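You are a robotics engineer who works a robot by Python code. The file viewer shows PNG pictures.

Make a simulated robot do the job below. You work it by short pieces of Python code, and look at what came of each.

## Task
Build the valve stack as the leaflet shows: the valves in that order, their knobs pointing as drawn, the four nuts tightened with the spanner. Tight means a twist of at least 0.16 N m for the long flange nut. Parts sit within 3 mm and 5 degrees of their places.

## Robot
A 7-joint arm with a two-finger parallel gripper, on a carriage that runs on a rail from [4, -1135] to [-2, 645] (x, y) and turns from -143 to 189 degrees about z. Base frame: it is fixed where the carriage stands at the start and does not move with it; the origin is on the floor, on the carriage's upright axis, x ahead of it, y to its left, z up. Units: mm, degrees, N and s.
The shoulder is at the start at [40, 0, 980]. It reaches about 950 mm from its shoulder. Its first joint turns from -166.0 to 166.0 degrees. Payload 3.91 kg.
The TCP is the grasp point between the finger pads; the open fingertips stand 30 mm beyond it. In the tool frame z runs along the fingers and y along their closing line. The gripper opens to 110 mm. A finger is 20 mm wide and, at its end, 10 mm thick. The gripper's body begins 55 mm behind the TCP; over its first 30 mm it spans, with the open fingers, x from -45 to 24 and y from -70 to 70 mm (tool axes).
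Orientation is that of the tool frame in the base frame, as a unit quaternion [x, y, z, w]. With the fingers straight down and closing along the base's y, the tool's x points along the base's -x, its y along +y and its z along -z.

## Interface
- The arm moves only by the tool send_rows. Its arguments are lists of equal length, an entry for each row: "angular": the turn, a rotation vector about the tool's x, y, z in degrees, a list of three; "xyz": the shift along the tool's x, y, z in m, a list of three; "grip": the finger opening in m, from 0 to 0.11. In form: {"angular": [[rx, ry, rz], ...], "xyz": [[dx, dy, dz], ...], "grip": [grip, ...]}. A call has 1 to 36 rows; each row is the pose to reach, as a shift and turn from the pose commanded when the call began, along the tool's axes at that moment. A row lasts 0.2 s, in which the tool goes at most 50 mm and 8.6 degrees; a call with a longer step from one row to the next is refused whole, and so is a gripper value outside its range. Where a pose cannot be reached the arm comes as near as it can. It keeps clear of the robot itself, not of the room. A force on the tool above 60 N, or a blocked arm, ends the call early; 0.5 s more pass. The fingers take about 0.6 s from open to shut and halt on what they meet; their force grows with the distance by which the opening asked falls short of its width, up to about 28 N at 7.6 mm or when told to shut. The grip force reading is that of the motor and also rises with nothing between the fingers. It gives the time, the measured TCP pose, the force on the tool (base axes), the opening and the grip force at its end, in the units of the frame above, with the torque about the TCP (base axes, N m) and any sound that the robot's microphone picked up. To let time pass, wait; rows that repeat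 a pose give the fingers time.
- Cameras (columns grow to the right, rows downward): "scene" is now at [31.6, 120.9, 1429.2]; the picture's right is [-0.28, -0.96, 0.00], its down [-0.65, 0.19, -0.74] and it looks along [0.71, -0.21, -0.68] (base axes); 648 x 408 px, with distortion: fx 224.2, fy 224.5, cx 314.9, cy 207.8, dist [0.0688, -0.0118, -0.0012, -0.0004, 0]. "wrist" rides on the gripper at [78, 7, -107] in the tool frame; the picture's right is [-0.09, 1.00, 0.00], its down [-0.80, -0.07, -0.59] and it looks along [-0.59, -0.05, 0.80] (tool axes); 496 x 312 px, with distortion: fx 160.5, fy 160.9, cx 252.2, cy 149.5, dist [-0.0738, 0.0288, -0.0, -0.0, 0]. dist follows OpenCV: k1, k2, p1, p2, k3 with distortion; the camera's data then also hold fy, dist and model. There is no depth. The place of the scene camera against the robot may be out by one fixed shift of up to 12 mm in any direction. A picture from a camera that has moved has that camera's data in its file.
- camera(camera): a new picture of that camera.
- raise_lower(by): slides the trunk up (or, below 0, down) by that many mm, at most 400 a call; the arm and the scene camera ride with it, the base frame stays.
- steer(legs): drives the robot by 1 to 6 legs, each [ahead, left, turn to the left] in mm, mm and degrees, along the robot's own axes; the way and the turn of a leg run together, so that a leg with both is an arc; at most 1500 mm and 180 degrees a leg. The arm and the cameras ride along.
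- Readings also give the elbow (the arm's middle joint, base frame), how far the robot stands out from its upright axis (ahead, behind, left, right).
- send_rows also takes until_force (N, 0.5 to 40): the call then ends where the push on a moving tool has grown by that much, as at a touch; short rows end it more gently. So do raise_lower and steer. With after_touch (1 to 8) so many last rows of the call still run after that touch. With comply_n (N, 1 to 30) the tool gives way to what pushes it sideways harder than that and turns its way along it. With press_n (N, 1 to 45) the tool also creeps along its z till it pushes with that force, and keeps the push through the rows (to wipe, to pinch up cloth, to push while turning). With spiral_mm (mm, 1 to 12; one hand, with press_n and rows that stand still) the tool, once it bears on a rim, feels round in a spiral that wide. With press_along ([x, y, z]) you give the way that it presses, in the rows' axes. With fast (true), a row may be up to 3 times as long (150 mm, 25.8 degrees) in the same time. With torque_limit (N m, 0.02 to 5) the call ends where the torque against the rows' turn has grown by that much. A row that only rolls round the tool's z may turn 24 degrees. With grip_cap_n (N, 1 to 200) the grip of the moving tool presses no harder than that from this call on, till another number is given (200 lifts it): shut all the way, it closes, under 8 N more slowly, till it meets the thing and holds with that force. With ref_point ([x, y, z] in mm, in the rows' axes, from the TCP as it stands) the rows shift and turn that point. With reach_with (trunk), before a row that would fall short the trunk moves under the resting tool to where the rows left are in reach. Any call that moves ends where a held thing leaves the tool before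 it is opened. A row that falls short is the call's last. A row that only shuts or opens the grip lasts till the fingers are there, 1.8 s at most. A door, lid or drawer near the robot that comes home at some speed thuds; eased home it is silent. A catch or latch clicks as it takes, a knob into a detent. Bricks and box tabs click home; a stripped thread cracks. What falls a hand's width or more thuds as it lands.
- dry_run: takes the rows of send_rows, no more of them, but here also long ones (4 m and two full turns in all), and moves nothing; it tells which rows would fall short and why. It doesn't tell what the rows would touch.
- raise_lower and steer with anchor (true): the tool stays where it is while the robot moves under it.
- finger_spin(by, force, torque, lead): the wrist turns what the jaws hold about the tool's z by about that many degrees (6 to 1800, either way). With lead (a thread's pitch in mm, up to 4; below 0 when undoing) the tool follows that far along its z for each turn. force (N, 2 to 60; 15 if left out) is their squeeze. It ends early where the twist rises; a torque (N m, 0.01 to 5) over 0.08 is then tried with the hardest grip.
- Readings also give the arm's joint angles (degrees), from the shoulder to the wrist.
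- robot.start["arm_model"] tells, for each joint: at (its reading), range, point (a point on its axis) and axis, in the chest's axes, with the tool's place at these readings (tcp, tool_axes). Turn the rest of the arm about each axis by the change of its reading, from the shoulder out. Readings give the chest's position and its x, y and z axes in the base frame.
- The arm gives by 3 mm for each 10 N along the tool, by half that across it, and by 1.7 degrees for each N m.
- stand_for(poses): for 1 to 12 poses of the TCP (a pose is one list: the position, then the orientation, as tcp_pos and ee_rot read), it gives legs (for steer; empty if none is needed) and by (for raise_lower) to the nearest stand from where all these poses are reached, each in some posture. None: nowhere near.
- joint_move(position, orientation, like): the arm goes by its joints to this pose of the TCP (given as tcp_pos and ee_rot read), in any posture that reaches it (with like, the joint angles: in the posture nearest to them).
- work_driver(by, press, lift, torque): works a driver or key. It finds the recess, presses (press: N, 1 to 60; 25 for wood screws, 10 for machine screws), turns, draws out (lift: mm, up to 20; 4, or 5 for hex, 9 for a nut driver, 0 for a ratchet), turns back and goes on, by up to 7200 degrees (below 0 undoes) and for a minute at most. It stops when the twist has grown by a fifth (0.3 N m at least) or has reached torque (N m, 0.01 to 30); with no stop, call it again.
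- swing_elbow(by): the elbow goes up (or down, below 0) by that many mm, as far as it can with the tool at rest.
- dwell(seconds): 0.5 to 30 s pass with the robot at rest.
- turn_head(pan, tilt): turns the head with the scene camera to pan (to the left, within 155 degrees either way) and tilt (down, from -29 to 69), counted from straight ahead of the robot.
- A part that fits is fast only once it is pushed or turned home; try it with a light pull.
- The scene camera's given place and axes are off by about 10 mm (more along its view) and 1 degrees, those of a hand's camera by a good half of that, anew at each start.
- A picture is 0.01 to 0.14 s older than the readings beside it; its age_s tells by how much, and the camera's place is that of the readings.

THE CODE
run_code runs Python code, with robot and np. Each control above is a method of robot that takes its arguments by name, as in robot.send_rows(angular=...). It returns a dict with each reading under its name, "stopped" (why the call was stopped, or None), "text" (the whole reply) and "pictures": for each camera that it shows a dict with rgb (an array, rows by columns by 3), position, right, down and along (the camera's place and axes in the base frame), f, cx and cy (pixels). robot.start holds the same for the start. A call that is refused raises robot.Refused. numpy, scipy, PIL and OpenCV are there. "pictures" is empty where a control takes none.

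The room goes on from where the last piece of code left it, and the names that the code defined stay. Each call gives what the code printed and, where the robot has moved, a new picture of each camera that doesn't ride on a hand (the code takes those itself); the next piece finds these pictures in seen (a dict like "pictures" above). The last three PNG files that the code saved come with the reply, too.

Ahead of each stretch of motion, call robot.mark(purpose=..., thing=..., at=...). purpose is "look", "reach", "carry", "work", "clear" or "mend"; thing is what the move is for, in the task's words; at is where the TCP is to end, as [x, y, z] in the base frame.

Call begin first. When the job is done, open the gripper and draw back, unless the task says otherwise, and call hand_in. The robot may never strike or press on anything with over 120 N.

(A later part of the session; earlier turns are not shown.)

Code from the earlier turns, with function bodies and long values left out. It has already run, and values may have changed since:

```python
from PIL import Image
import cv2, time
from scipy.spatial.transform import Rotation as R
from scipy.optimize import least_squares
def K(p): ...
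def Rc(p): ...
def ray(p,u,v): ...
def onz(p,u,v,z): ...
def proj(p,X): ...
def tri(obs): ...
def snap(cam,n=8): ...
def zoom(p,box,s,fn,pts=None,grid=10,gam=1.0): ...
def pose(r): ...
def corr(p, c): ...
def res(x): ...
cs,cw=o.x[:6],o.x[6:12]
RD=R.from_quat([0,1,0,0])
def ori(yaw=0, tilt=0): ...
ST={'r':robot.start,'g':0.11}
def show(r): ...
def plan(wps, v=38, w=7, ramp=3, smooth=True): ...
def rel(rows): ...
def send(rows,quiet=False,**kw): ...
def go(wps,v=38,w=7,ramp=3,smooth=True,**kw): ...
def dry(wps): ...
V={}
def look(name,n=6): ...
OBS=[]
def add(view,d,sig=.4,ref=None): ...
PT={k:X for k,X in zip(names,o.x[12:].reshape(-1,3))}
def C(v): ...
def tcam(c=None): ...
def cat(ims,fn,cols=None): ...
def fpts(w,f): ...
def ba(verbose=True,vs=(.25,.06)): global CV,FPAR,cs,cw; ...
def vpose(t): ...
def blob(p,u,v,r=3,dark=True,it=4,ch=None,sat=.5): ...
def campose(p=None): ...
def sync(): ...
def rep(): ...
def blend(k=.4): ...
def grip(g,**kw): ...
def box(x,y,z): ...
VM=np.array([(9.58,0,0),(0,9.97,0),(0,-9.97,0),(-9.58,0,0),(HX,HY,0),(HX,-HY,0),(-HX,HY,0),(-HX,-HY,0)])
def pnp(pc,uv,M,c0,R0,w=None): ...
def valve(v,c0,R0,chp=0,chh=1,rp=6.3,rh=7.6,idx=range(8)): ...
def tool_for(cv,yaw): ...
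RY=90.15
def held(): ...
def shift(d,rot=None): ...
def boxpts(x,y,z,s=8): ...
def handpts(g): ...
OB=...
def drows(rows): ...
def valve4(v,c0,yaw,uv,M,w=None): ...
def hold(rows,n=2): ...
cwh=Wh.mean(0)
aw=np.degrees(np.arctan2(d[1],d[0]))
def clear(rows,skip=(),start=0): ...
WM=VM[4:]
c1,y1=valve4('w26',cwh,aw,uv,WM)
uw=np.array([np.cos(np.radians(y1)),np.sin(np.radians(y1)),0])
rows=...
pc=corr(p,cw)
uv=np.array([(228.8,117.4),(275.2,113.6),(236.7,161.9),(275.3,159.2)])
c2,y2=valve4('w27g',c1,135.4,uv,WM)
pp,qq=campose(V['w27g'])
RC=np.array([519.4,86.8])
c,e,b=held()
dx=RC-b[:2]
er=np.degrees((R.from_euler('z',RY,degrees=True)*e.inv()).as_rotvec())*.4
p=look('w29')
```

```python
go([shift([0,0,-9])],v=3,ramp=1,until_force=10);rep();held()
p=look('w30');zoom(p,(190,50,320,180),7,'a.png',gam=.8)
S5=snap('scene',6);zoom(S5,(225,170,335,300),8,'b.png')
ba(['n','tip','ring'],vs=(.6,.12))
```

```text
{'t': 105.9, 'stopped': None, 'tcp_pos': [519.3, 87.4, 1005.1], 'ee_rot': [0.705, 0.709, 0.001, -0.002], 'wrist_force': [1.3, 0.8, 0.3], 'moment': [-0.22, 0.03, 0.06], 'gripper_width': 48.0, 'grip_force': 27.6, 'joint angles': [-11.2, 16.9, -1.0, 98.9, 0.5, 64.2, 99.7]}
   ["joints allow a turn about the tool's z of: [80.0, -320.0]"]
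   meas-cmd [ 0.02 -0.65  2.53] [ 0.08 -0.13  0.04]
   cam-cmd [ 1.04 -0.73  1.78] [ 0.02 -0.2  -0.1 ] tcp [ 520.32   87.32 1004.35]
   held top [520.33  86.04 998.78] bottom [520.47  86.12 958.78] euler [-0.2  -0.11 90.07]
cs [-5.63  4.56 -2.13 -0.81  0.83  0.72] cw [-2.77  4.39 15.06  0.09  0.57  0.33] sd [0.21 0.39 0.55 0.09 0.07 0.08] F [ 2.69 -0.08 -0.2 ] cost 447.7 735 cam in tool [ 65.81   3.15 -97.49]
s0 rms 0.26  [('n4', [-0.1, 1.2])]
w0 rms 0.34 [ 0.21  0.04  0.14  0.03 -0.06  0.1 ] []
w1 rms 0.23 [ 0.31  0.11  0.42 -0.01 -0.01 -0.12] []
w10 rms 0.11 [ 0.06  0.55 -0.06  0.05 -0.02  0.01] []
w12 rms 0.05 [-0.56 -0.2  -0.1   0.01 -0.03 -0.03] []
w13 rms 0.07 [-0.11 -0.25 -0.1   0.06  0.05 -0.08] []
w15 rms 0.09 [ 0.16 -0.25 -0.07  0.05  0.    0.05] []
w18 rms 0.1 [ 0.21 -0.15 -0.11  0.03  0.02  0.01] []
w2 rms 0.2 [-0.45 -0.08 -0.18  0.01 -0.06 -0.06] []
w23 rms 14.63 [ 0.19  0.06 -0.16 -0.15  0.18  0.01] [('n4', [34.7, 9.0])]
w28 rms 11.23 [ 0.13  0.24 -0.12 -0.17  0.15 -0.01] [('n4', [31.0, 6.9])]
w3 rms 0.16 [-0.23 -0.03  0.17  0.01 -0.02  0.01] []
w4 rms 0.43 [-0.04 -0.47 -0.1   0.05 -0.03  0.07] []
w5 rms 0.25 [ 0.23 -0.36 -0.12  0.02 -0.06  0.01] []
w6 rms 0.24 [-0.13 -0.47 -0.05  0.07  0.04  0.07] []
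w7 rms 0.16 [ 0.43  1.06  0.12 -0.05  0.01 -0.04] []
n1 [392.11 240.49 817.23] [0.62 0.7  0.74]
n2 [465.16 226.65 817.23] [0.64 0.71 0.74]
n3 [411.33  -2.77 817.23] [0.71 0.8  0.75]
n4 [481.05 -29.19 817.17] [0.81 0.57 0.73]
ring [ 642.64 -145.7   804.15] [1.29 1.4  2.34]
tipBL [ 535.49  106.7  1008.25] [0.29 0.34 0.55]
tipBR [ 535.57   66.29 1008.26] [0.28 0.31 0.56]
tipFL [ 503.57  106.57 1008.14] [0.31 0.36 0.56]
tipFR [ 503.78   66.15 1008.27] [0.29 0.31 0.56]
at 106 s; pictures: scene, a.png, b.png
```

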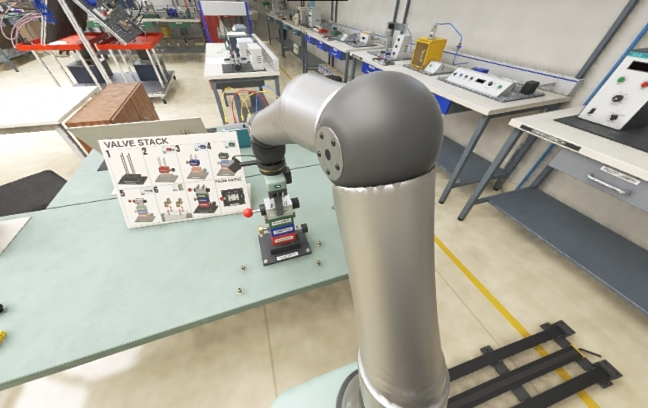

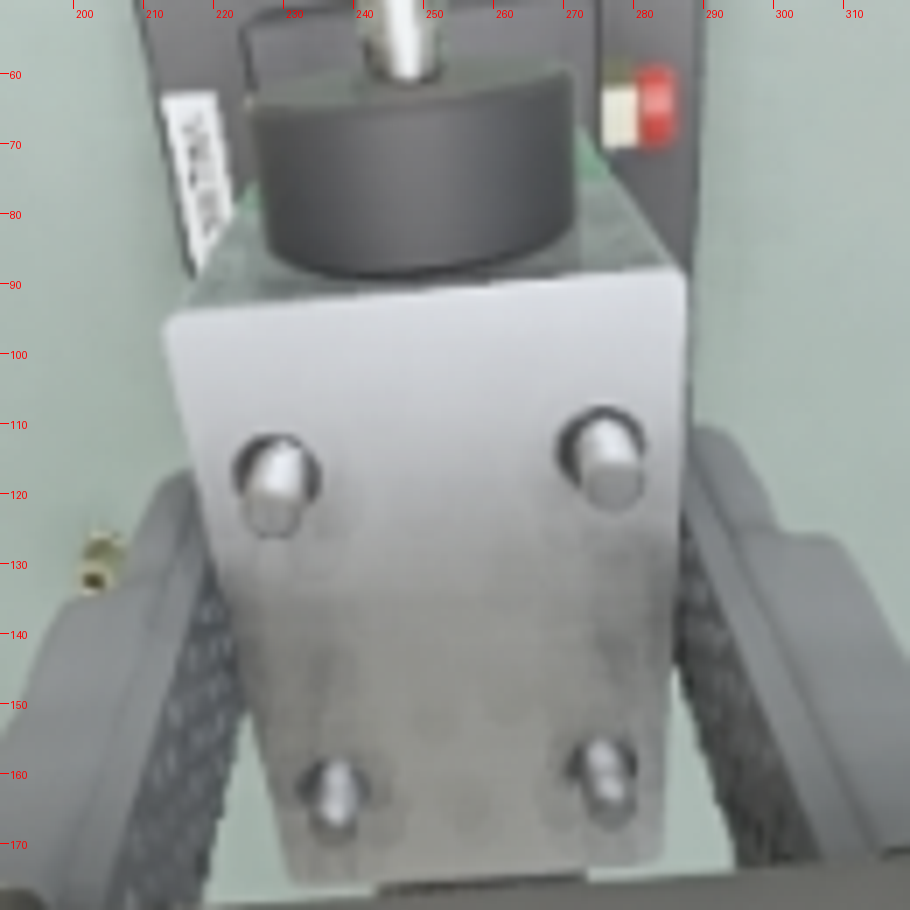

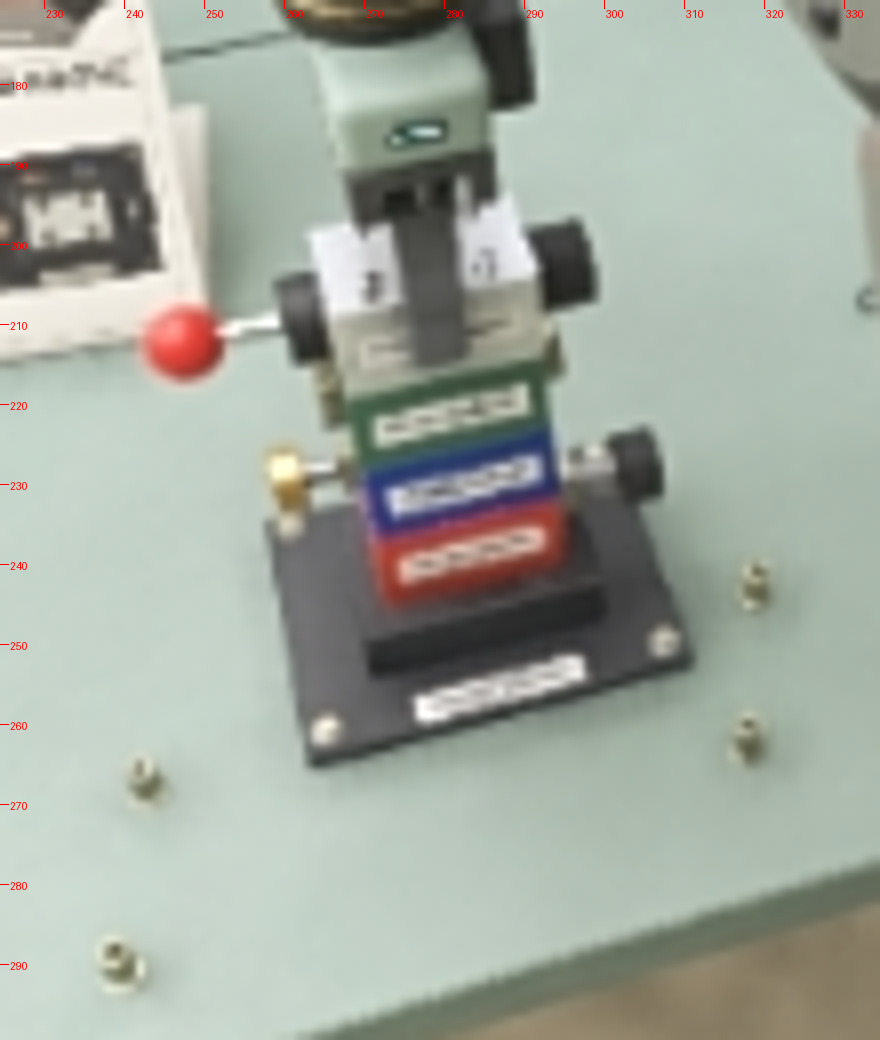

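```python
OBS[:]=[(a,'n3',u,v,s) if (a in('w23','w28') and b=='n4') else (a,b,u,v,s) for a,b,u,v,s in OBS]
ba(['n','tip'],vs=(.6,.12))
del OB['white'];OB['stack']=((494,545),(49,124),(840,1000));OB['plug']=((505,533),(40,133),(925,953));OB['cap']=((502,536),(26,141),(962,996));OB['ball']=((504,534),(140,190),(964,994))
robot.mark(purpose='clear',thing='lever valve',at=[519,87,1055])
grip(0.066,quiet=True);blend(.4)
n=PT['n3']
rows=plan([((518,86,1052),ori(-86),.066),((465,45,1066),ori(-55),.05),((415,3,1000),ori(-20),.035),((n[0],n[1],885),ori(0),.028)],v=34,w=7.5)
assert clear(rows)>=7
robot.mark(purpose='reach',thing='first nut',at=[n[0],n[1],837])
send(rows);rep()
p=look('w31',8);zoom(p,(0,0,496,200),3,'b.png',grid=20)
u0,v0=proj(corr(p,cw),n)[0].astype(int);zoom(p,(u0-25,v0-30,u0+25,v0+20),18,'a.png',proj(corr(p,cw),[n,n-[0,0,18]]),grid=5)
```

```text
cs [-6.19  4.5  -2.11 -0.83  0.85  0.72] cw [-2.72  4.54 15.54  0.18  0.56  0.31] sd [0.21 0.38 0.54 0.09 0.07 0.08] F [ 2.47 -0.03 -0.23] cost 45.4 735 cam in tool [ 65.4    3.17 -97.2 ]
s0 rms 0.22  []
w0 rms 0.31 [ 0.28  0.15  0.13 -0.02 -0.03  0.12] []
w1 rms 0.17 [ 0.33  0.16  0.16 -0.06  0.01 -0.11] []
w10 rms 0.11 [-0.01  0.48 -0.06  0.03 -0.02  0.02] []
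w12 rms 0.05 [-0.68 -0.29 -0.09  0.01 -0.04 -0.02] []
w13 rms 0.06 [-0.25 -0.44 -0.11  0.03  0.05 -0.05] []
w15 rms 0.14 [ 0.03 -0.33 -0.09  0.06 -0.01  0.08] []
w18 rms 0.12 [ 0.28  0.08 -0.02 -0.01  0.03  0.01] []
w2 rms 0.11 [-0.42 -0.07 -0.29  0.01 -0.03 -0.07] []
w23 rms 0.11 [ 0.25 -0.08 -0.05 -0.01  0.07  0.01] []
w28 rms 0.13 [ 0.11  0.16  0.01 -0.04  0.06 -0.  ] []
w3 rms 0.16 [-0.12 -0.12  0.03  0.02 -0.01  0.01] []
w4 rms 0.14 [ 0.13 -0.3   0.09  0.03  0.02  0.03] []
w5 rms 0.13 [ 0.33 -0.2   0.09  0.    0.01 -0.06] []
w6 rms 0.2 [ 0.07 -0.29 -0.13  0.07  0.03  0.08] []
w7 rms 0.14 [ 0.49  1.1   0.12 -0.08 -0.01 -0.02] []
n1 [392.25 240.53 817.75] [0.62 0.69 0.71]
n2 [465.07 226.74 817.74] [0.64 0.7  0.72]
n3 [411.    -2.07 817.76] [0.59 0.65 0.72]
n4 [482.92 -29.77 817.77] [0.73 0.56 0.7 ]
tipBL [ 535.38  106.98 1007.83] [0.29 0.34 0.54]
tipBR [ 535.46   66.53 1007.83] [0.28 0.31 0.55]
tipFL [ 503.45  106.85 1007.72] [0.31 0.35 0.54]
tipFR [ 503.66   66.4  1007.83] [0.29 0.3  0.54]
17 rows {'rods': (13, 0), 'stack': (7, 0), 'base': (36, 16), 'table': (55, 16), 'plug': (36, 0), 'cap': (15, 0), 'ball': (45, 0)}
{'t': 110.9, 'stopped': None, 'tcp_pos': [411.6, -5.9, 881.9], 'ee_rot': [-0.001, 1.0, 0.001, 0.0], 'wrist_force': [0.6, 0.7, 0.2], 'moment': [0.0, 0.03, 0.02], 'gripper_width': 28.9, 'grip_force': 0.0, 'joint angles': [0.4, 12.1, -0.4, 129.1, 0.2, 38.8, -1.2]}
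   ["joints allow a turn about the tool's z of: [230.0, -230.0]"]
   meas-cmd [ 0.6  -3.83 -3.1 ] [0.11 0.   0.11]
   cam-cmd [ 0.38 -2.96 -3.5 ] [0.04 0.07 0.15] tcp [411.39  -5.02 881.5 ]
at 111 s; pictures: scene, b.png, a.png
```

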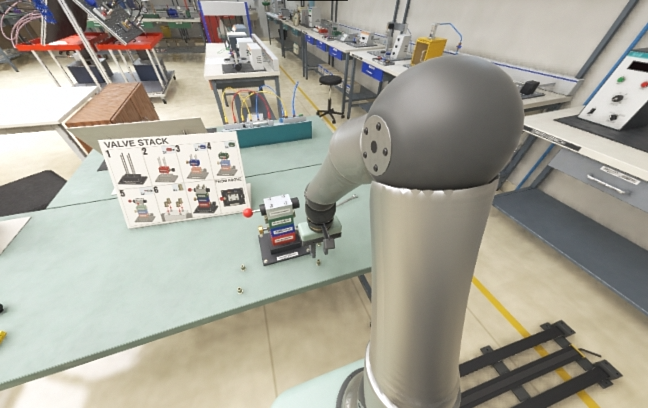

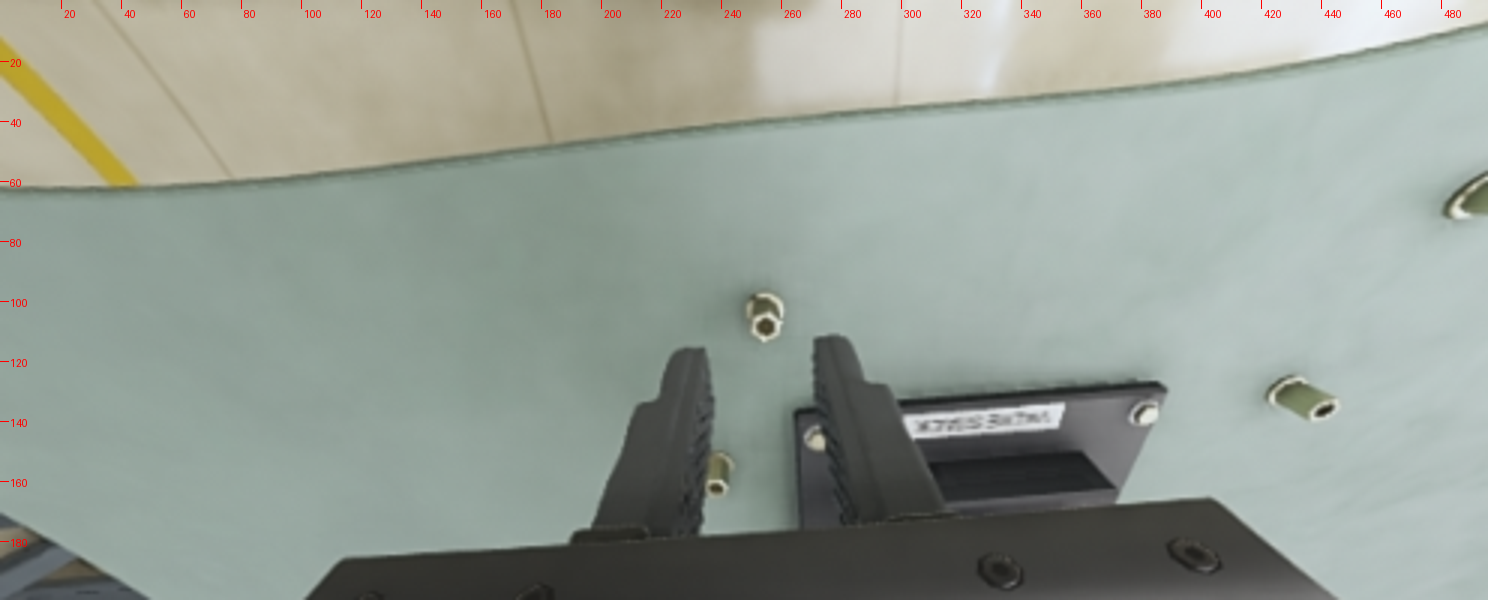

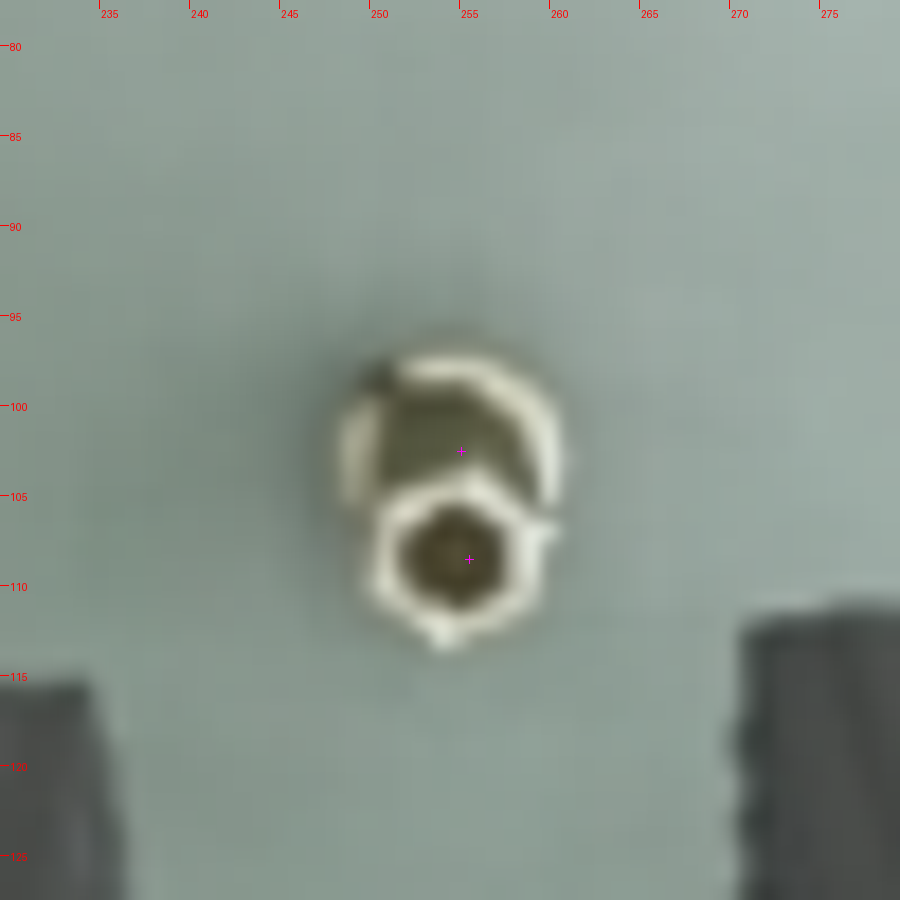

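```python
pc=corr(p,cw)
def hexfit(pc,uvs,z):
    Q=np.array([onz(pc,*x,z) for x in uvs]);c=Q.mean(0);d=(Q-c)[:,0]+1j*(Q-c)[:,1]
    a=np.degrees(np.angle(((d/abs(d))**6).mean()))/6;print('centre',c,'R',abs(d),'vertex dir',a);return c,a
hexfit(pc,[(255.9,103.5),(260,106.7),(258.8,111.2),(254,113.2),(250,110.2),(251.2,105.5)],817.7)
h=blob(p,254.7,108.3,r=3.4);print(h,onz(pc,*h,817.7))
for z in(799.5,801):print([onz(pc,*x,z) for x in[(248.3,102.8),(260.7,102.6),(254.3,96.9),(254.5,102.7)]])
def unwarp(pc,c,z,half,s=12,yaw=0):
    # top view: right = -y, up = +x (turned by yaw)
    g=(np.arange(int(2*half*s))+.5)/s-half;a,b=np.meshgrid(g,g)
    d=R.from_euler('z',yaw,degrees=True).apply(np.c_[-b.ravel(),-a.ravel(),0*a.ravel()])
    uv=proj(pc,d+[c[0],c[1],z]).astype(np.float32).reshape(*a.shape,2)
    return Image.fromarray(cv2.remap(pc['rgb'],uv[...,0],uv[...,1],cv2.INTER_CUBIC))
unwarp(pc,onz(pc,*h,817.7),817.7,15,25).save('a.png')
```

```text
centre [410.77  -2.68 817.7 ] R [5.42 5.56 5.14 5.46 5.61 5.11] vertex dir -14.16801388054468
(254.7, 108.51) [410.84  -2.98 817.7 ]
[array([410.64,  -9.88, 799.5 ]), array([411.64,   4.31, 799.5 ]), array([404.42,  -2.5 , 799.5 ]), array([411.15,  -2.79, 799.5 ])]
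[array([410.1 ,  -9.82, 801.  ]), array([411.09,   4.26, 801.  ]), array([403.93,  -2.5 , 801.  ]), array([410.6 ,  -2.78, 801.  ])]
at 111 s; pictures: a.png
```

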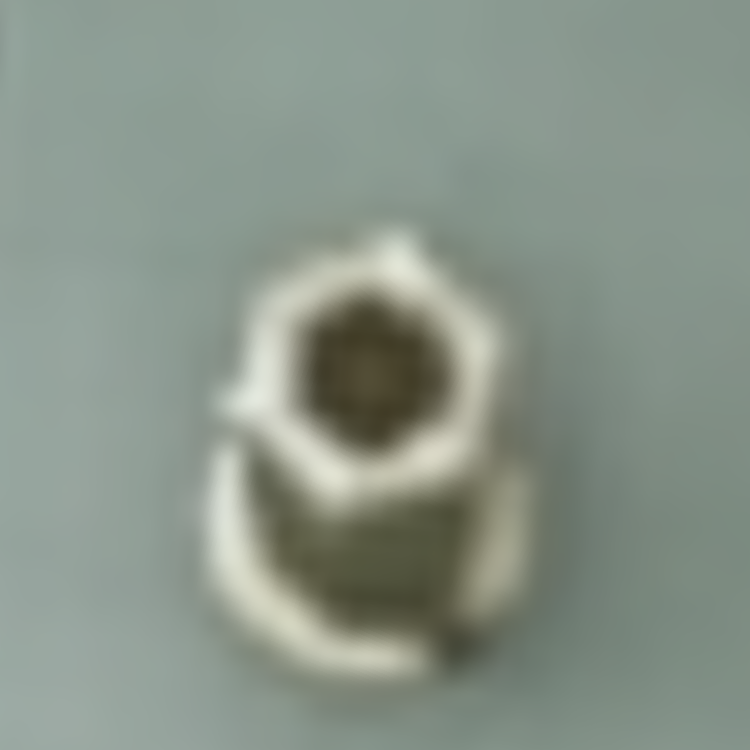

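```python
n=np.array([410.9,-2.9,817.7])
blend(.4)
go([((n[0],n[1],850),ori(-13),.022),((n[0],n[1],837),ori(-14),.02)],v=9,w=5,ramp=3);rep()
def nutlook(name,n,rr=4.3):
    p=look(name,8);pc=corr(p,cw);uv=proj(pc,[n,n-[0,0,17]]);h=blob(p,*uv[0],r=rr,it=8);X=onz(pc,*h,n[2]);pp,qq=campose(p)
    t=qq.inv().apply(X-pp);print('hole px',h,'world',X,'in tool',t)
    zoom(p,(225,100,285,160),14,'a.png',[h,*proj(tcam(),[(0,0,t[2]),(0,0,t[2]+17)])],grid=5);return X,t
X,t=nutlook('w32',n)
```

```text
{'t': 112.9, 'stopped': None, 'tcp_pos': [412.1, -2.9, 836.4], 'ee_rot': [0.122, 0.993, 0.0, -0.001], 'wrist_force': [-0.3, -0.2, 0.6], 'moment': [0.03, 0.01, 0.0], 'gripper_width': 20.3, 'grip_force': 0.0, 'joint angles': [-2.0, 18.0, -2.6, 130.8, 1.6, 31.4, 12.2]}
   ["joints allow a turn about the tool's z of: [220.0, -250.0]"]
   meas-cmd [ 1.2  0.  -0.6] [ 0.01  0.11 -0.01]
   cam-cmd [ 1.41  1.59 -0.1 ] [0.07 0.21 0.01] tcp [412.31  -1.31 836.9 ]
hole px (252.59, 129.86) world [411.89  -2.07 817.7 ] in tool [ 0.15 -0.85 19.2 ]
at 113 s; pictures: scene, a.png
```

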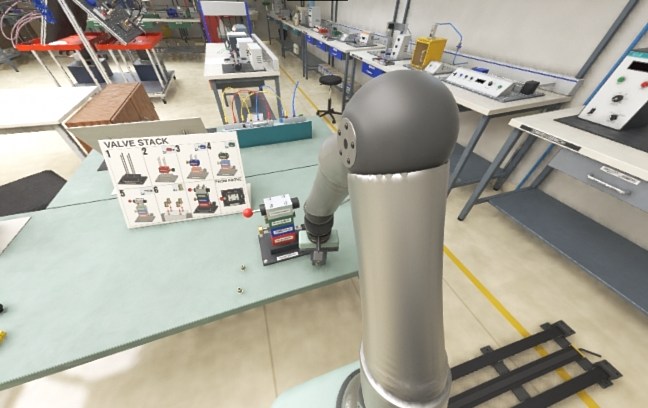

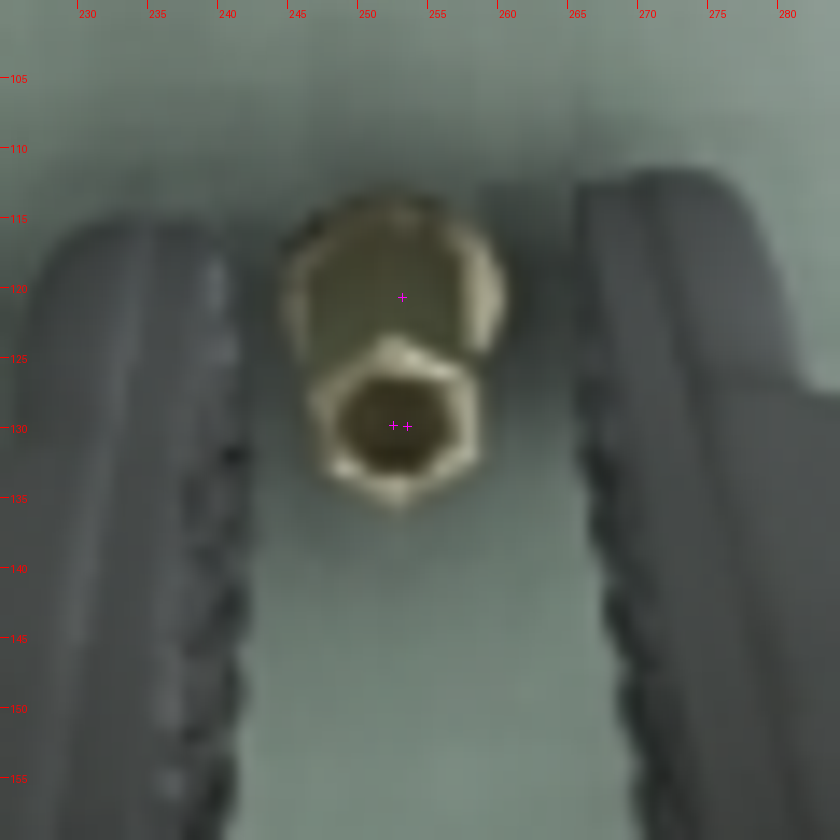

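```python
blend(.4)
grip(0.0)
X,t=nutlook('w32g',X)
tip=PT['tipFR']
robot.mark(purpose='carry',thing='first nut',at=[tip[0],tip[1],1043])
rows=plan([((412,-1,930),ori(-12),None),((445,25,1055),ori(-6),None),((tip[0]-3,tip[1]-2,1072),ori(0),None),((tip[0],tip[1],1066),ori(0),None)],v=34,ramp=4)
assert clear(rows)>=7
send(rows);rep()
p=look('w33',8);pc=corr(p,cw);T=np.array([PT['tip'+j] for j in('FL','FR','BL','BR')])
zoom(p,(215,70,325,160),12,'b.png',proj(pc,T),grid=5)
```

```text
{'t': 113.5, 'stopped': None, 'tcp_pos': [412.0, -2.8, 836.4], 'ee_rot': [0.121, 0.993, 0.0, 0.001], 'wrist_force': [0.0, -0.5, 0.0], 'moment': [0.01, 0.02, -0.03], 'gripper_width': 9.3, 'grip_force': 28.4, 'joint angles': [-2.1, 17.9, -2.7, 131.0, 1.5, 31.0, 12.3]}
   ['mean force: [0.11, 0.14, -0.07]', "joints allow a turn about the tool's z of: [220.0, -250.0]"]
   meas-cmd [ 0.54 -0.53 -0.56] [-0.04 -0.2   0.1 ]
hole px (253.72, 129.7) world [412.33  -0.84 817.7 ] in tool [ 0.37  0.1  18.92]
13 rows {'rods': (27, 12), 'stack': (36, 12), 'base': (30, 0), 'table': (13, 0), 'kr': (47, 0), 'plug': (49, 2), 'cap': (40, 4)}
{'t': 116.7, 'stopped': None, 'tcp_pos': [501.6, 66.2, 1066.8], 'ee_rot': [-0.002, 1.0, -0.002, 0.0], 'wrist_force': [0.8, -0.2, 0.2], 'moment': [0.02, 0.0, -0.01], 'gripper_width': 9.3, 'grip_force': 28.5, 'joint angles': [-6.7, 11.4, 1.9, 96.3, -0.6, 72.4, 8.6]}
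   ["joints allow a turn about the tool's z of: [170.0, -180.0]"]
   meas-cmd [-2.06 -0.2   0.8 ] [-0.23  0.    0.23]
   cam-cmd [-0.2  -0.15  1.2 ] [-0.21  0.09  0.18] tcp [ 503.46   66.26 1067.2 ]
at 117 s; pictures: scene, a.png, b.png
```

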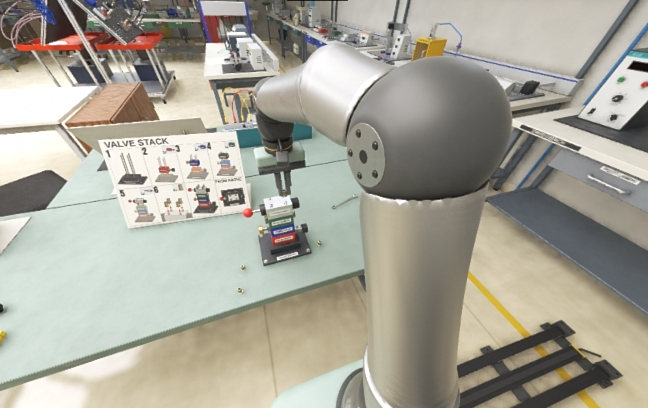

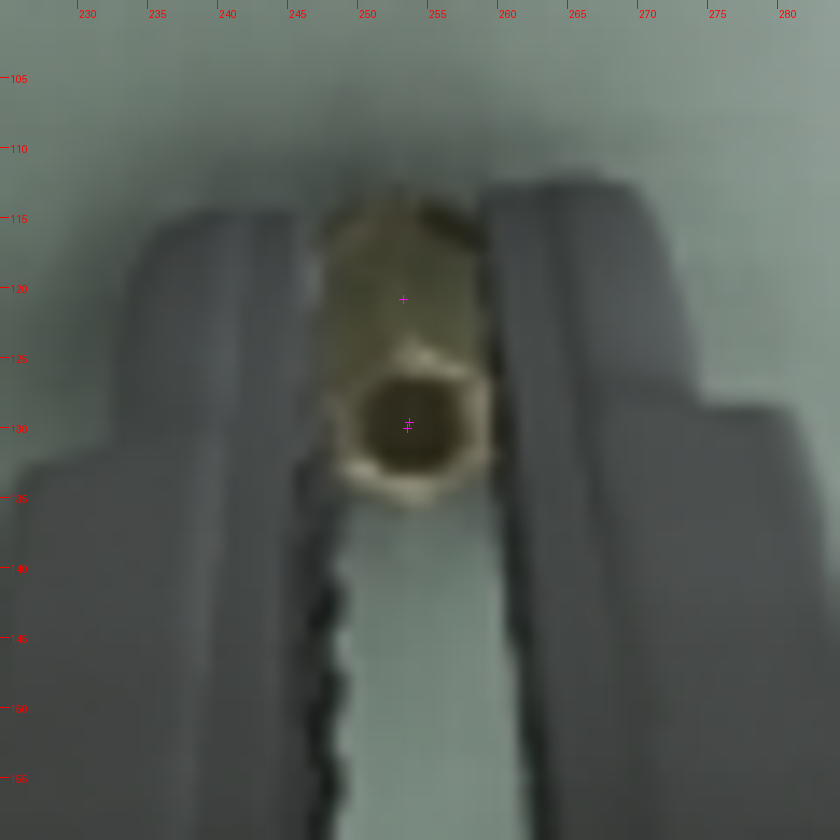

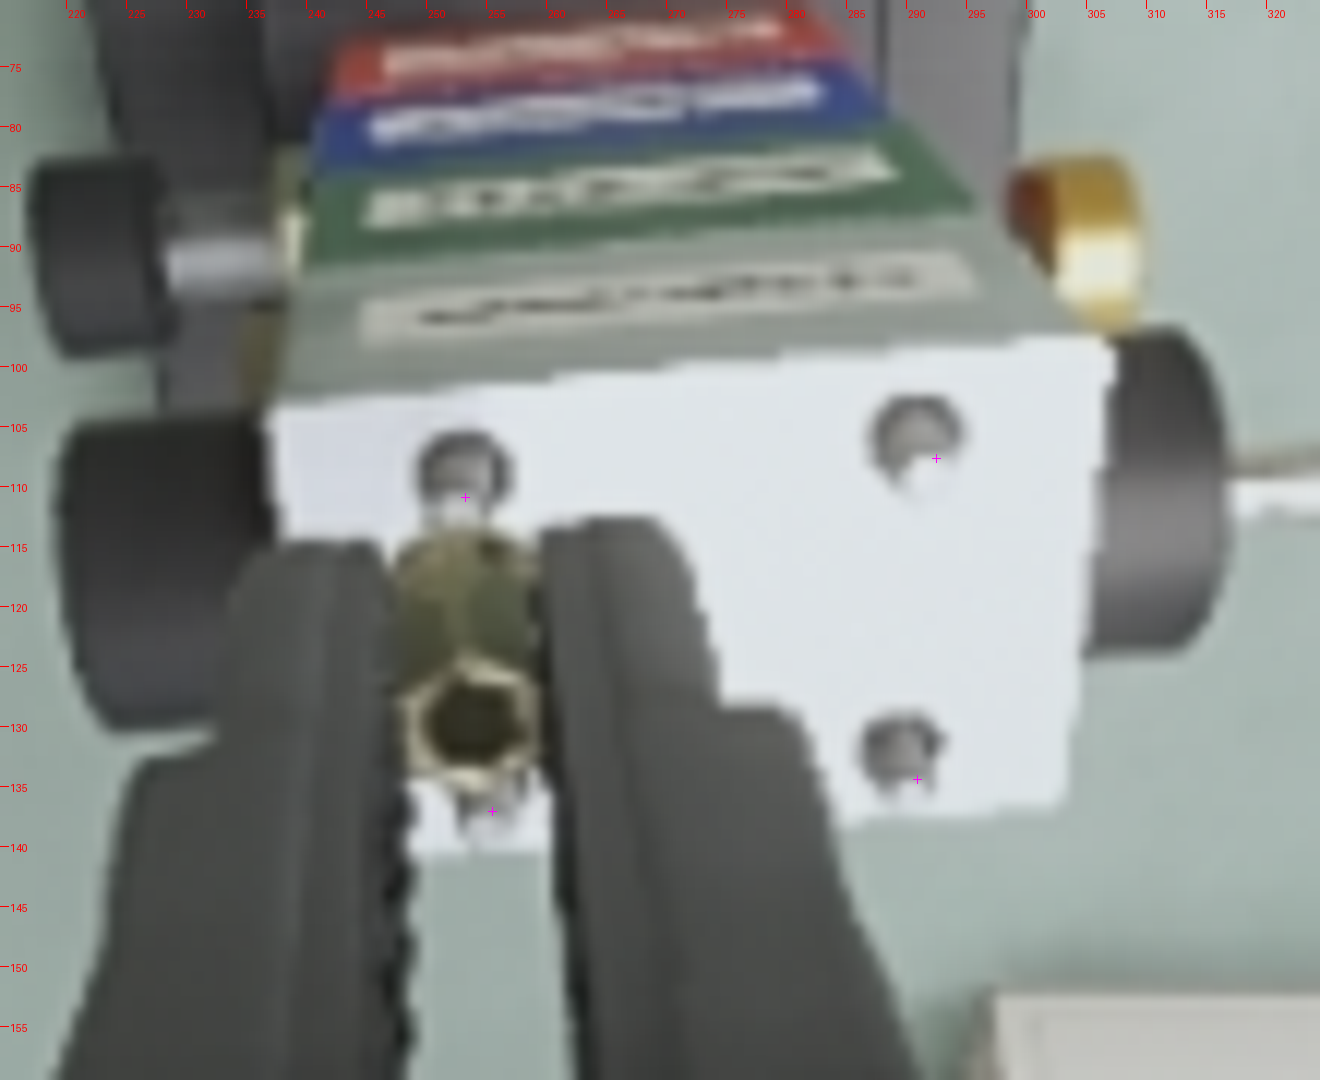

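```python
SC=np.array([519.5,86.7]);ZT=999.0;ZR=1007.8
ROD={'FL':SC+[-16.0,20.2],'FR':SC+[-15.9,-20.25],'BL':SC+[15.9,20.25],'BR':SC+[16.0,-20.2]}
def locate(v,feats,sig=.3):
    # feats: list of (xyz,(u,v)); returns the true tool pose in the stack's frame
    pc=corr(V[v],cw);X=np.array([f[0] for f in feats],float);uv=np.array([f[1] for f in feats],float)
    o=least_squares(lambda d:np.r_[((proj(pc,X-d)-uv)/sig).ravel(),d/1.0],np.zeros(3))
    pp,qq=campose(V[v]);print('shift',o.x,'res',(o.fun[:-3]*sig));return pp+o.x,qq
H=lambda k:(*ROD[k],ZT);Tp=lambda k:(*ROD[k],ZR)
pp,qq=locate('w33',[(H('FR'),(253.1,109.0)),(H('FL'),(290.9,105.9)),(H('BL'),(289.6,132.2)),(Tp('FR'),(252.8,112.1)),(Tp('FL'),(291.9,109.0)),(Tp('BL'),(290.3,135.6))])
NB=np.array([.3,.1,37.0])
b=pp+qq.apply(NB);print(pp,'nut bottom',b,'to rod',np.array(Tp('FR'))-b)
```

```text
shift [-1.04  0.41 -0.83] res [-0.18 -0.06 -0.36  0.03 -0.44 -0.42  0.21  0.11  0.38  0.1   0.36  0.06]
[ 502.42   66.67 1066.37] nut bottom [ 502.06   66.63 1029.37] to rod [  1.54  -0.18 -21.57]
at 117 s; pictures: none, as the robot has not moved
```

```python
go([shift([1.2,-.2,-8],[.15,0,0]),shift([1.2,-.2,-18],[.15,0,0])],v=5,ramp=2,smooth=False);rep()
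p=look('w34',8);pc=corr(p,cw)
zoom(p,(215,85,325,160),13,'b.png',proj(pc,[f(k) for k in ROD for f in(H,Tp)]),grid=5)
```

```text
{'t': 118.2, 'stopped': None, 'tcp_pos': [502.6, 66.7, 1048.8], 'ee_rot': [-0.001, 1.0, 0.003, 0.0], 'wrist_force': [-0.1, -0.5, 0.0], 'moment': [0.01, 0.0, -0.02], 'gripper_width': 9.3, 'grip_force': 27.9, 'joint angles': [-6.4, 12.1, 1.9, 98.3, -0.1, 69.5, 8.1]}
   ["joints allow a turn about the tool's z of: [170.0, -190.0]"]
   meas-cmd [-2.26  0.5   0.8 ] [ 0.19 -0.    0.11]
   cam-cmd [-0.68  0.24  0.25] [0.11 0.02 0.11] tcp [ 504.18   66.44 1048.25]
at 118 s; pictures: scene, b.png
```

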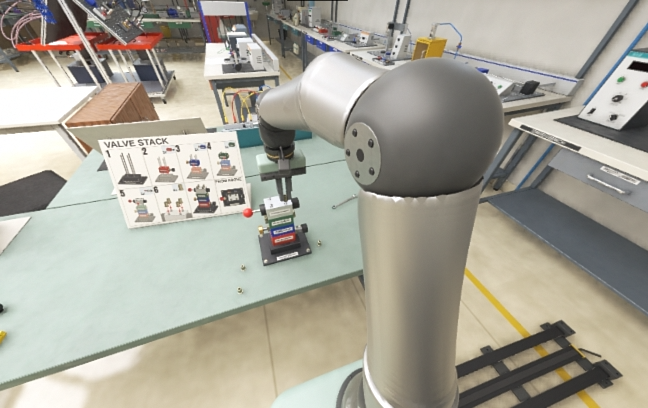

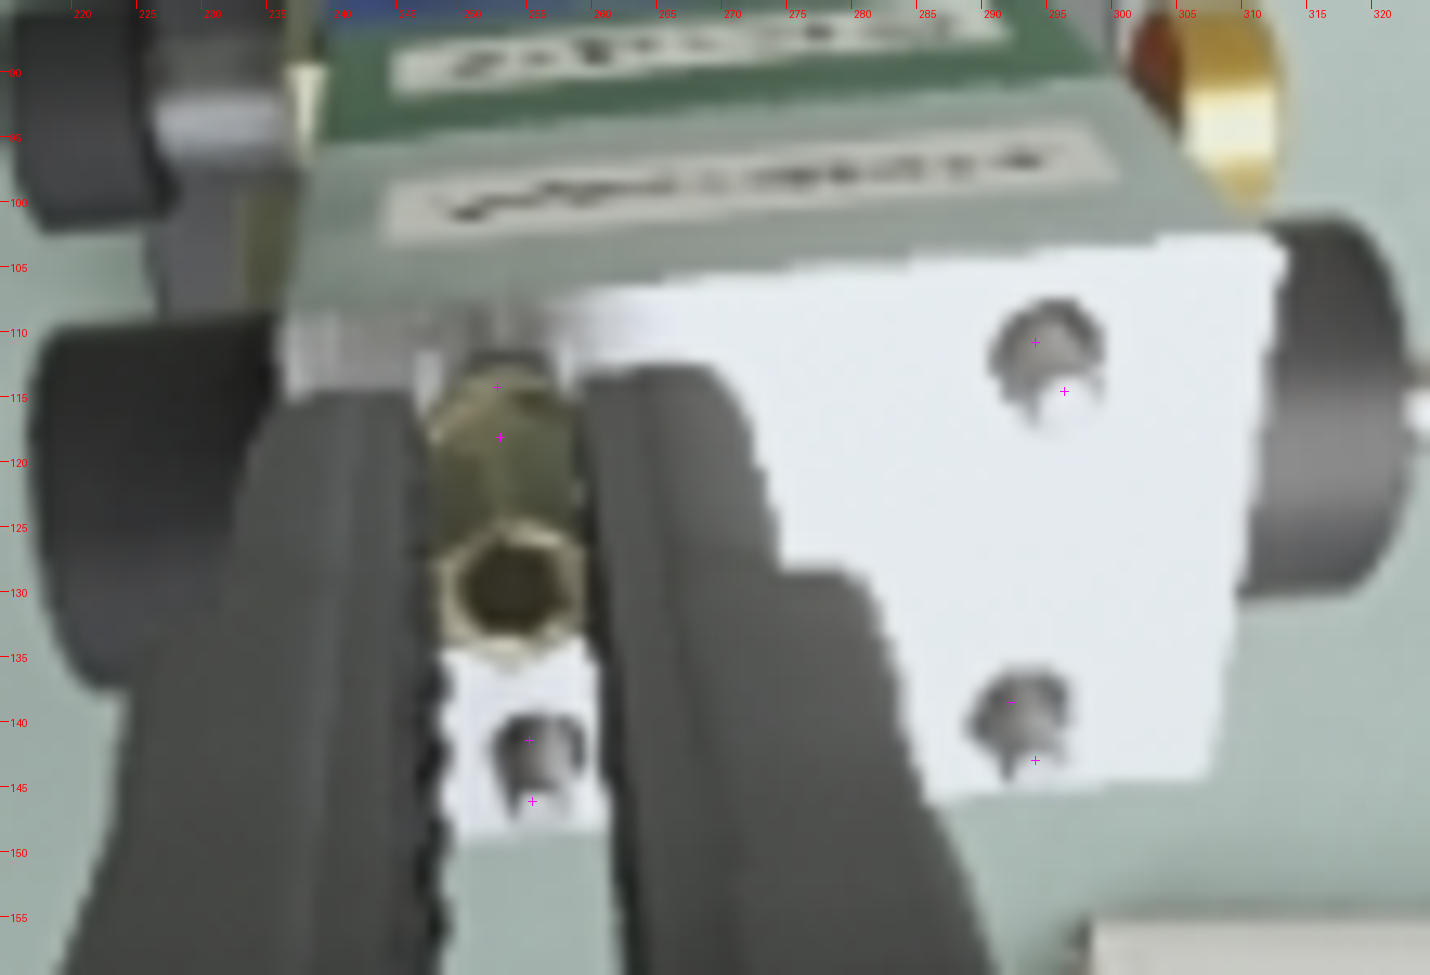

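```python
pp,qq=locate('w34',[(H('FL'),(295.1,111.9)),(H('BL'),(293.1,139.6)),(H('BR'),(256,142.6)),(Tp('FL'),(296.4,115.7)),(Tp('BL'),(294.3,144.2)),(Tp('BR'),(256.0,147.1))])
b=pp+qq.apply(NB);d=np.array(Tp('FR'))-b;print(pp,'nut bottom',b,'to rod',d)
if np.hypot(*d[:2])<1.6:
    go([shift([d[0]*.8,d[1]*.8,-1]),shift([d[0]*.8,d[1]*.8,-11])],v=1.5,ramp=1,smooth=False,until_force=3);rep()
    p=look('w35',8);pc=corr(p,cw)
    zoom(p,(215,85,325,160),13,'b.png',proj(pc,[f(k) for k in ROD for f in(H,Tp)]),grid=5)
```

```text
shift [-1.01 -0.48 -0.5 ] res [-0.39  0.1  -0.33 -0.1  -0.25 -0.13  0.51  0.1   0.32 -0.13  0.03  0.04]
[ 503.17   65.96 1047.75] nut bottom [ 502.86   66.23 1010.75] to rod [ 0.74  0.22 -2.95]
{'t': 120.4, 'stopped': "stopped in row 9: the force on the tool changed by as much as was asked; the commanded pose now lies on the row's line, as far along as the tool got", 'tcp_pos': [504.4, 65.7, 1040.1], 'ee_rot': [-0.001, 1.0, 0.003, 0.0], 'wrist_force': [-0.7, -0.7, -0.5], 'moment': [0.05, 0.02, -0.01], 'gripper_width': 9.3, 'grip_force': 28.0, 'joint angles': [-6.4, 12.7, 1.9, 99.0, -0.1, 68.2, 8.1]}
   ["joints allow a turn about the tool's z of: [170.0, -190.0]", "stopped in row 9: the force on the tool changed by as much as was asked; the commanded pose now lies on the row's line, as far along as the tool got"]
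   meas-cmd [0. 0. 0.] [0. 0. 0.]
   cam-cmd [ 1.58  0.5  -0.84] [-0.03 -0.15 -0.03] tcp [ 505.98   66.2  1039.26]
at 120 s; pictures: scene, b.png
```

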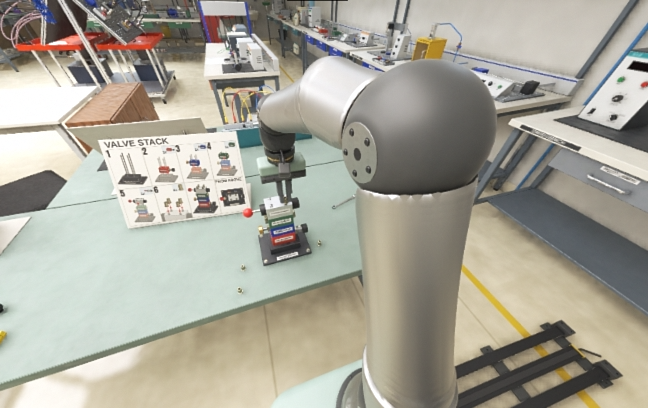

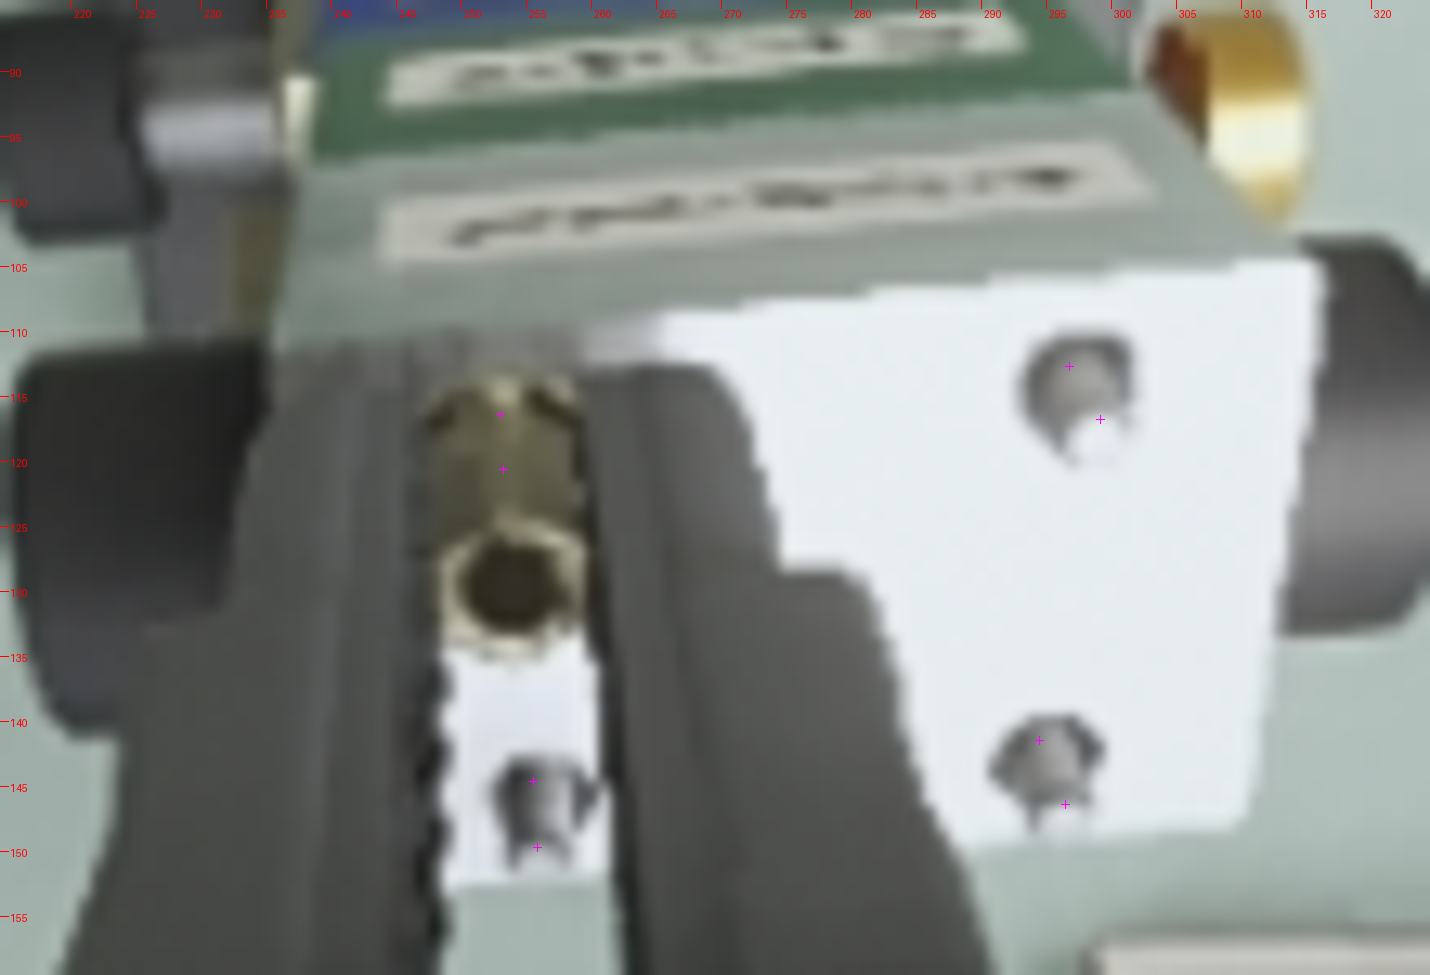

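```python
robot.mark(purpose='work',thing='first nut',at=[503.6,66.4,1036])
r=robot.finger_spin(by=1800,force=15,torque=0.05,lead=0.8);ST['r']=r;show(r);sync();ST['g']=r['gripper_width']/1000
print(ST['p'],(ST['R']*RD.inv()).as_euler('xyz',degrees=True))
p=look('w36',8);pc=corr(p,cw)
zoom(p,(190,80,320,170),11,'b.png',proj(pc,[f(k) for k in ROD for f in(H,Tp)]+[(*ROD['FR'],ZT+18.3)]),grid=5)
```

```text
{'t': 183.2, 'stopped': None, 'tcp_pos': [503.9, 66.3, 1036.9], 'ee_rot': [0.968, 0.25, -0.003, 0.001], 'wrist_force': [0.5, -0.3, -0.8], 'moment': [0.0, 0.02, 0.0], 'gripper_width': 17.3, 'grip_force': 0.1, 'joint angles': [-20.9, 13.3, -15.0, 99.2, 3.4, 68.2, 156.2]}
   ['mean force: [0.09, -0.18, -0.18]', 'fingers rolled: 1230.0', 'strokes: 8']
[ 504.96   66.32 1035.64] [   0.11   -0.4  -151.13]
at 183 s; pictures: scene, b.png
```

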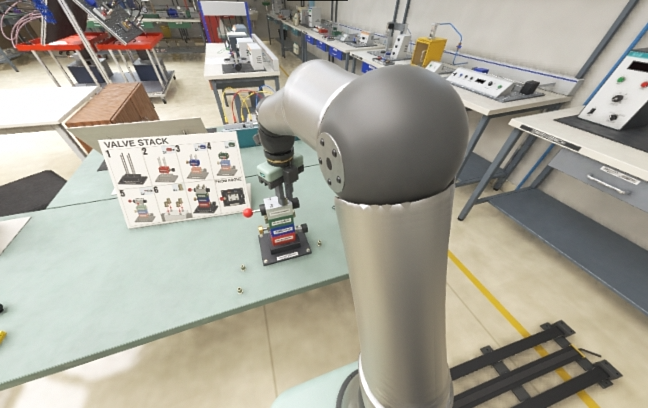

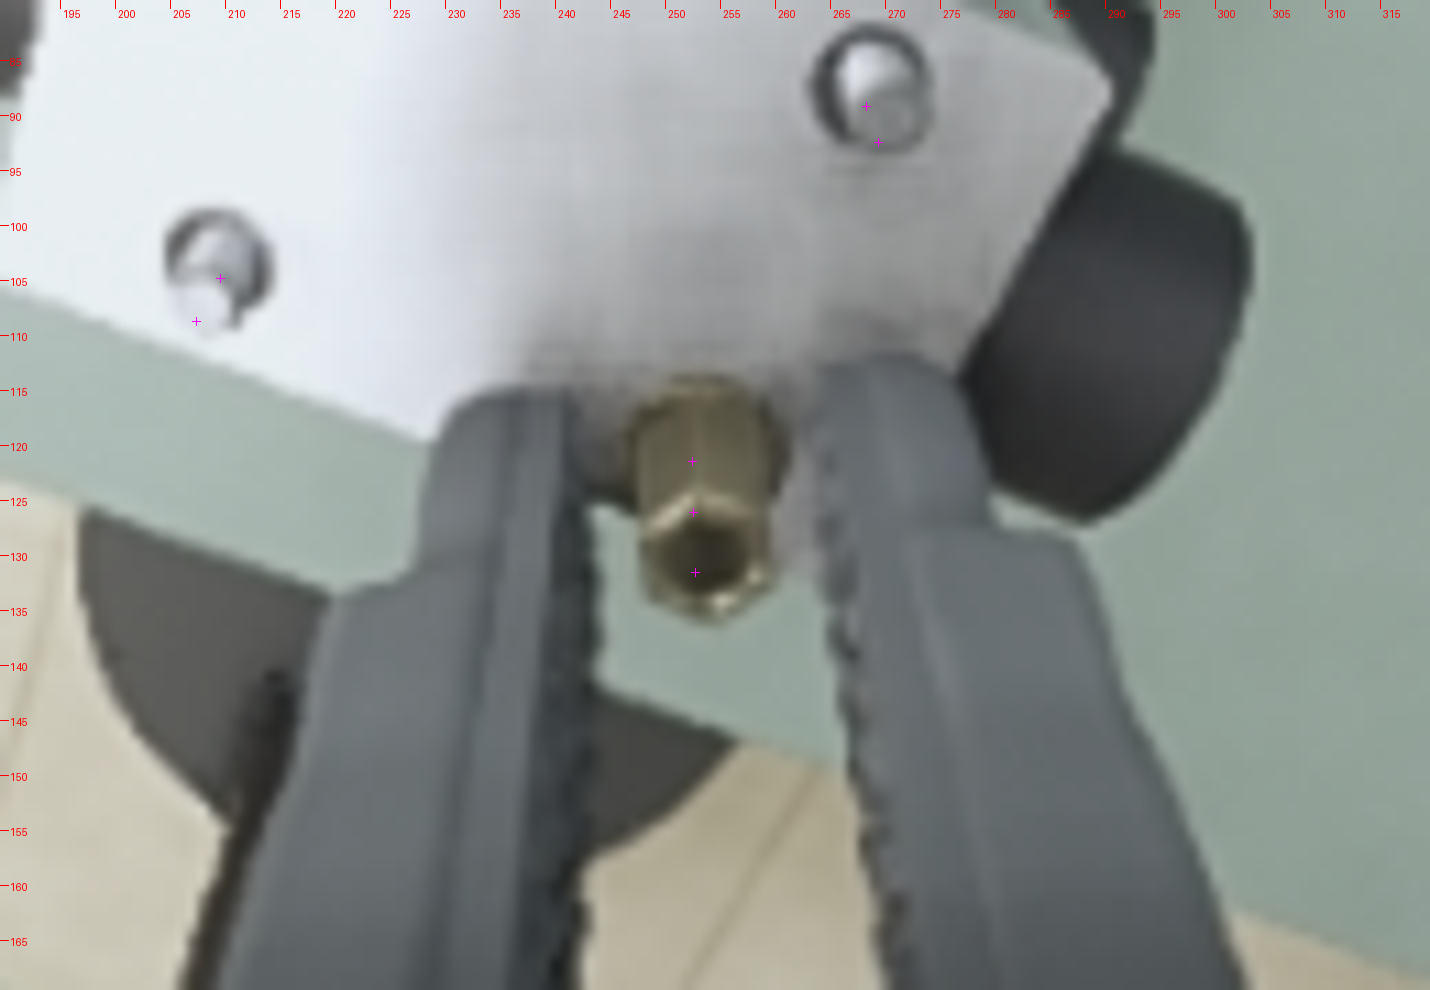

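```python
print(r['text'])
pp,qq=locate('w36',[(H('FL'),(209.3,103.3)),(H('BR'),(268.5,87.4)),(Tp('FL'),(207.6,107.3)),(Tp('BR'),(269.9,90.5))])
def nuttop(v,pp,k,uv):
    pc=corr(V[v],cw);d=pp-campose(V[v])[0]
    o=least_squares(lambda z:proj(pc,np.array([*ROD[k],z[0]])-d)[0]-uv,[1017]);print('nut top z',o.x,o.fun);return o.x[0]
h=blob(p,253.6,130,r=4.3,it=8);print(h);nuttop('w36',pp,'FR',h)
```

```text
t: 183.2
tcp_pos: [503.9, 66.3, 1036.9]
ee_rot: [0.968, 0.25, -0.003, 0.001]
wrist_force: [0.5, -0.3, -0.8]
mean force: [0.09, -0.18, -0.18]
moment: [0.0, 0.02, 0.0]
gripper_width: 17.3
grip_force: 0.1
joint angles: [-20.9, 13.3, -15.0, 99.2, 3.4, 68.2, 156.2]
elbow: [159.5, 35.3, 1343.8]
trunk travel left (down, up): [-425.0, 165.0]
robot x, y, heading: [-0.5, -0.9, 0.0]
stands out: [602.0, 209.0, 855.0, 1346.0]
chest position: [-0.2, 0.0, 980.5]
chest axes: [[1.0, 0.0, 0.0], [0.0, 1.0, 0.0], [0.0, 0.0, 1.0]]
head pan, tilt: [-16.3, 42.5]
fingers rolled: 1230.0
strokes: 8
shift [-1.37 -0.36 -0.05] res [ 0.27 -0.07  0.12  0.08 -0.23 -0.14 -0.16  0.2 ]
(253.55, 130.06)
nut top z [1017.21] [-0.5   0.02]
at 183 s; pictures: none, as the robot has not moved
```

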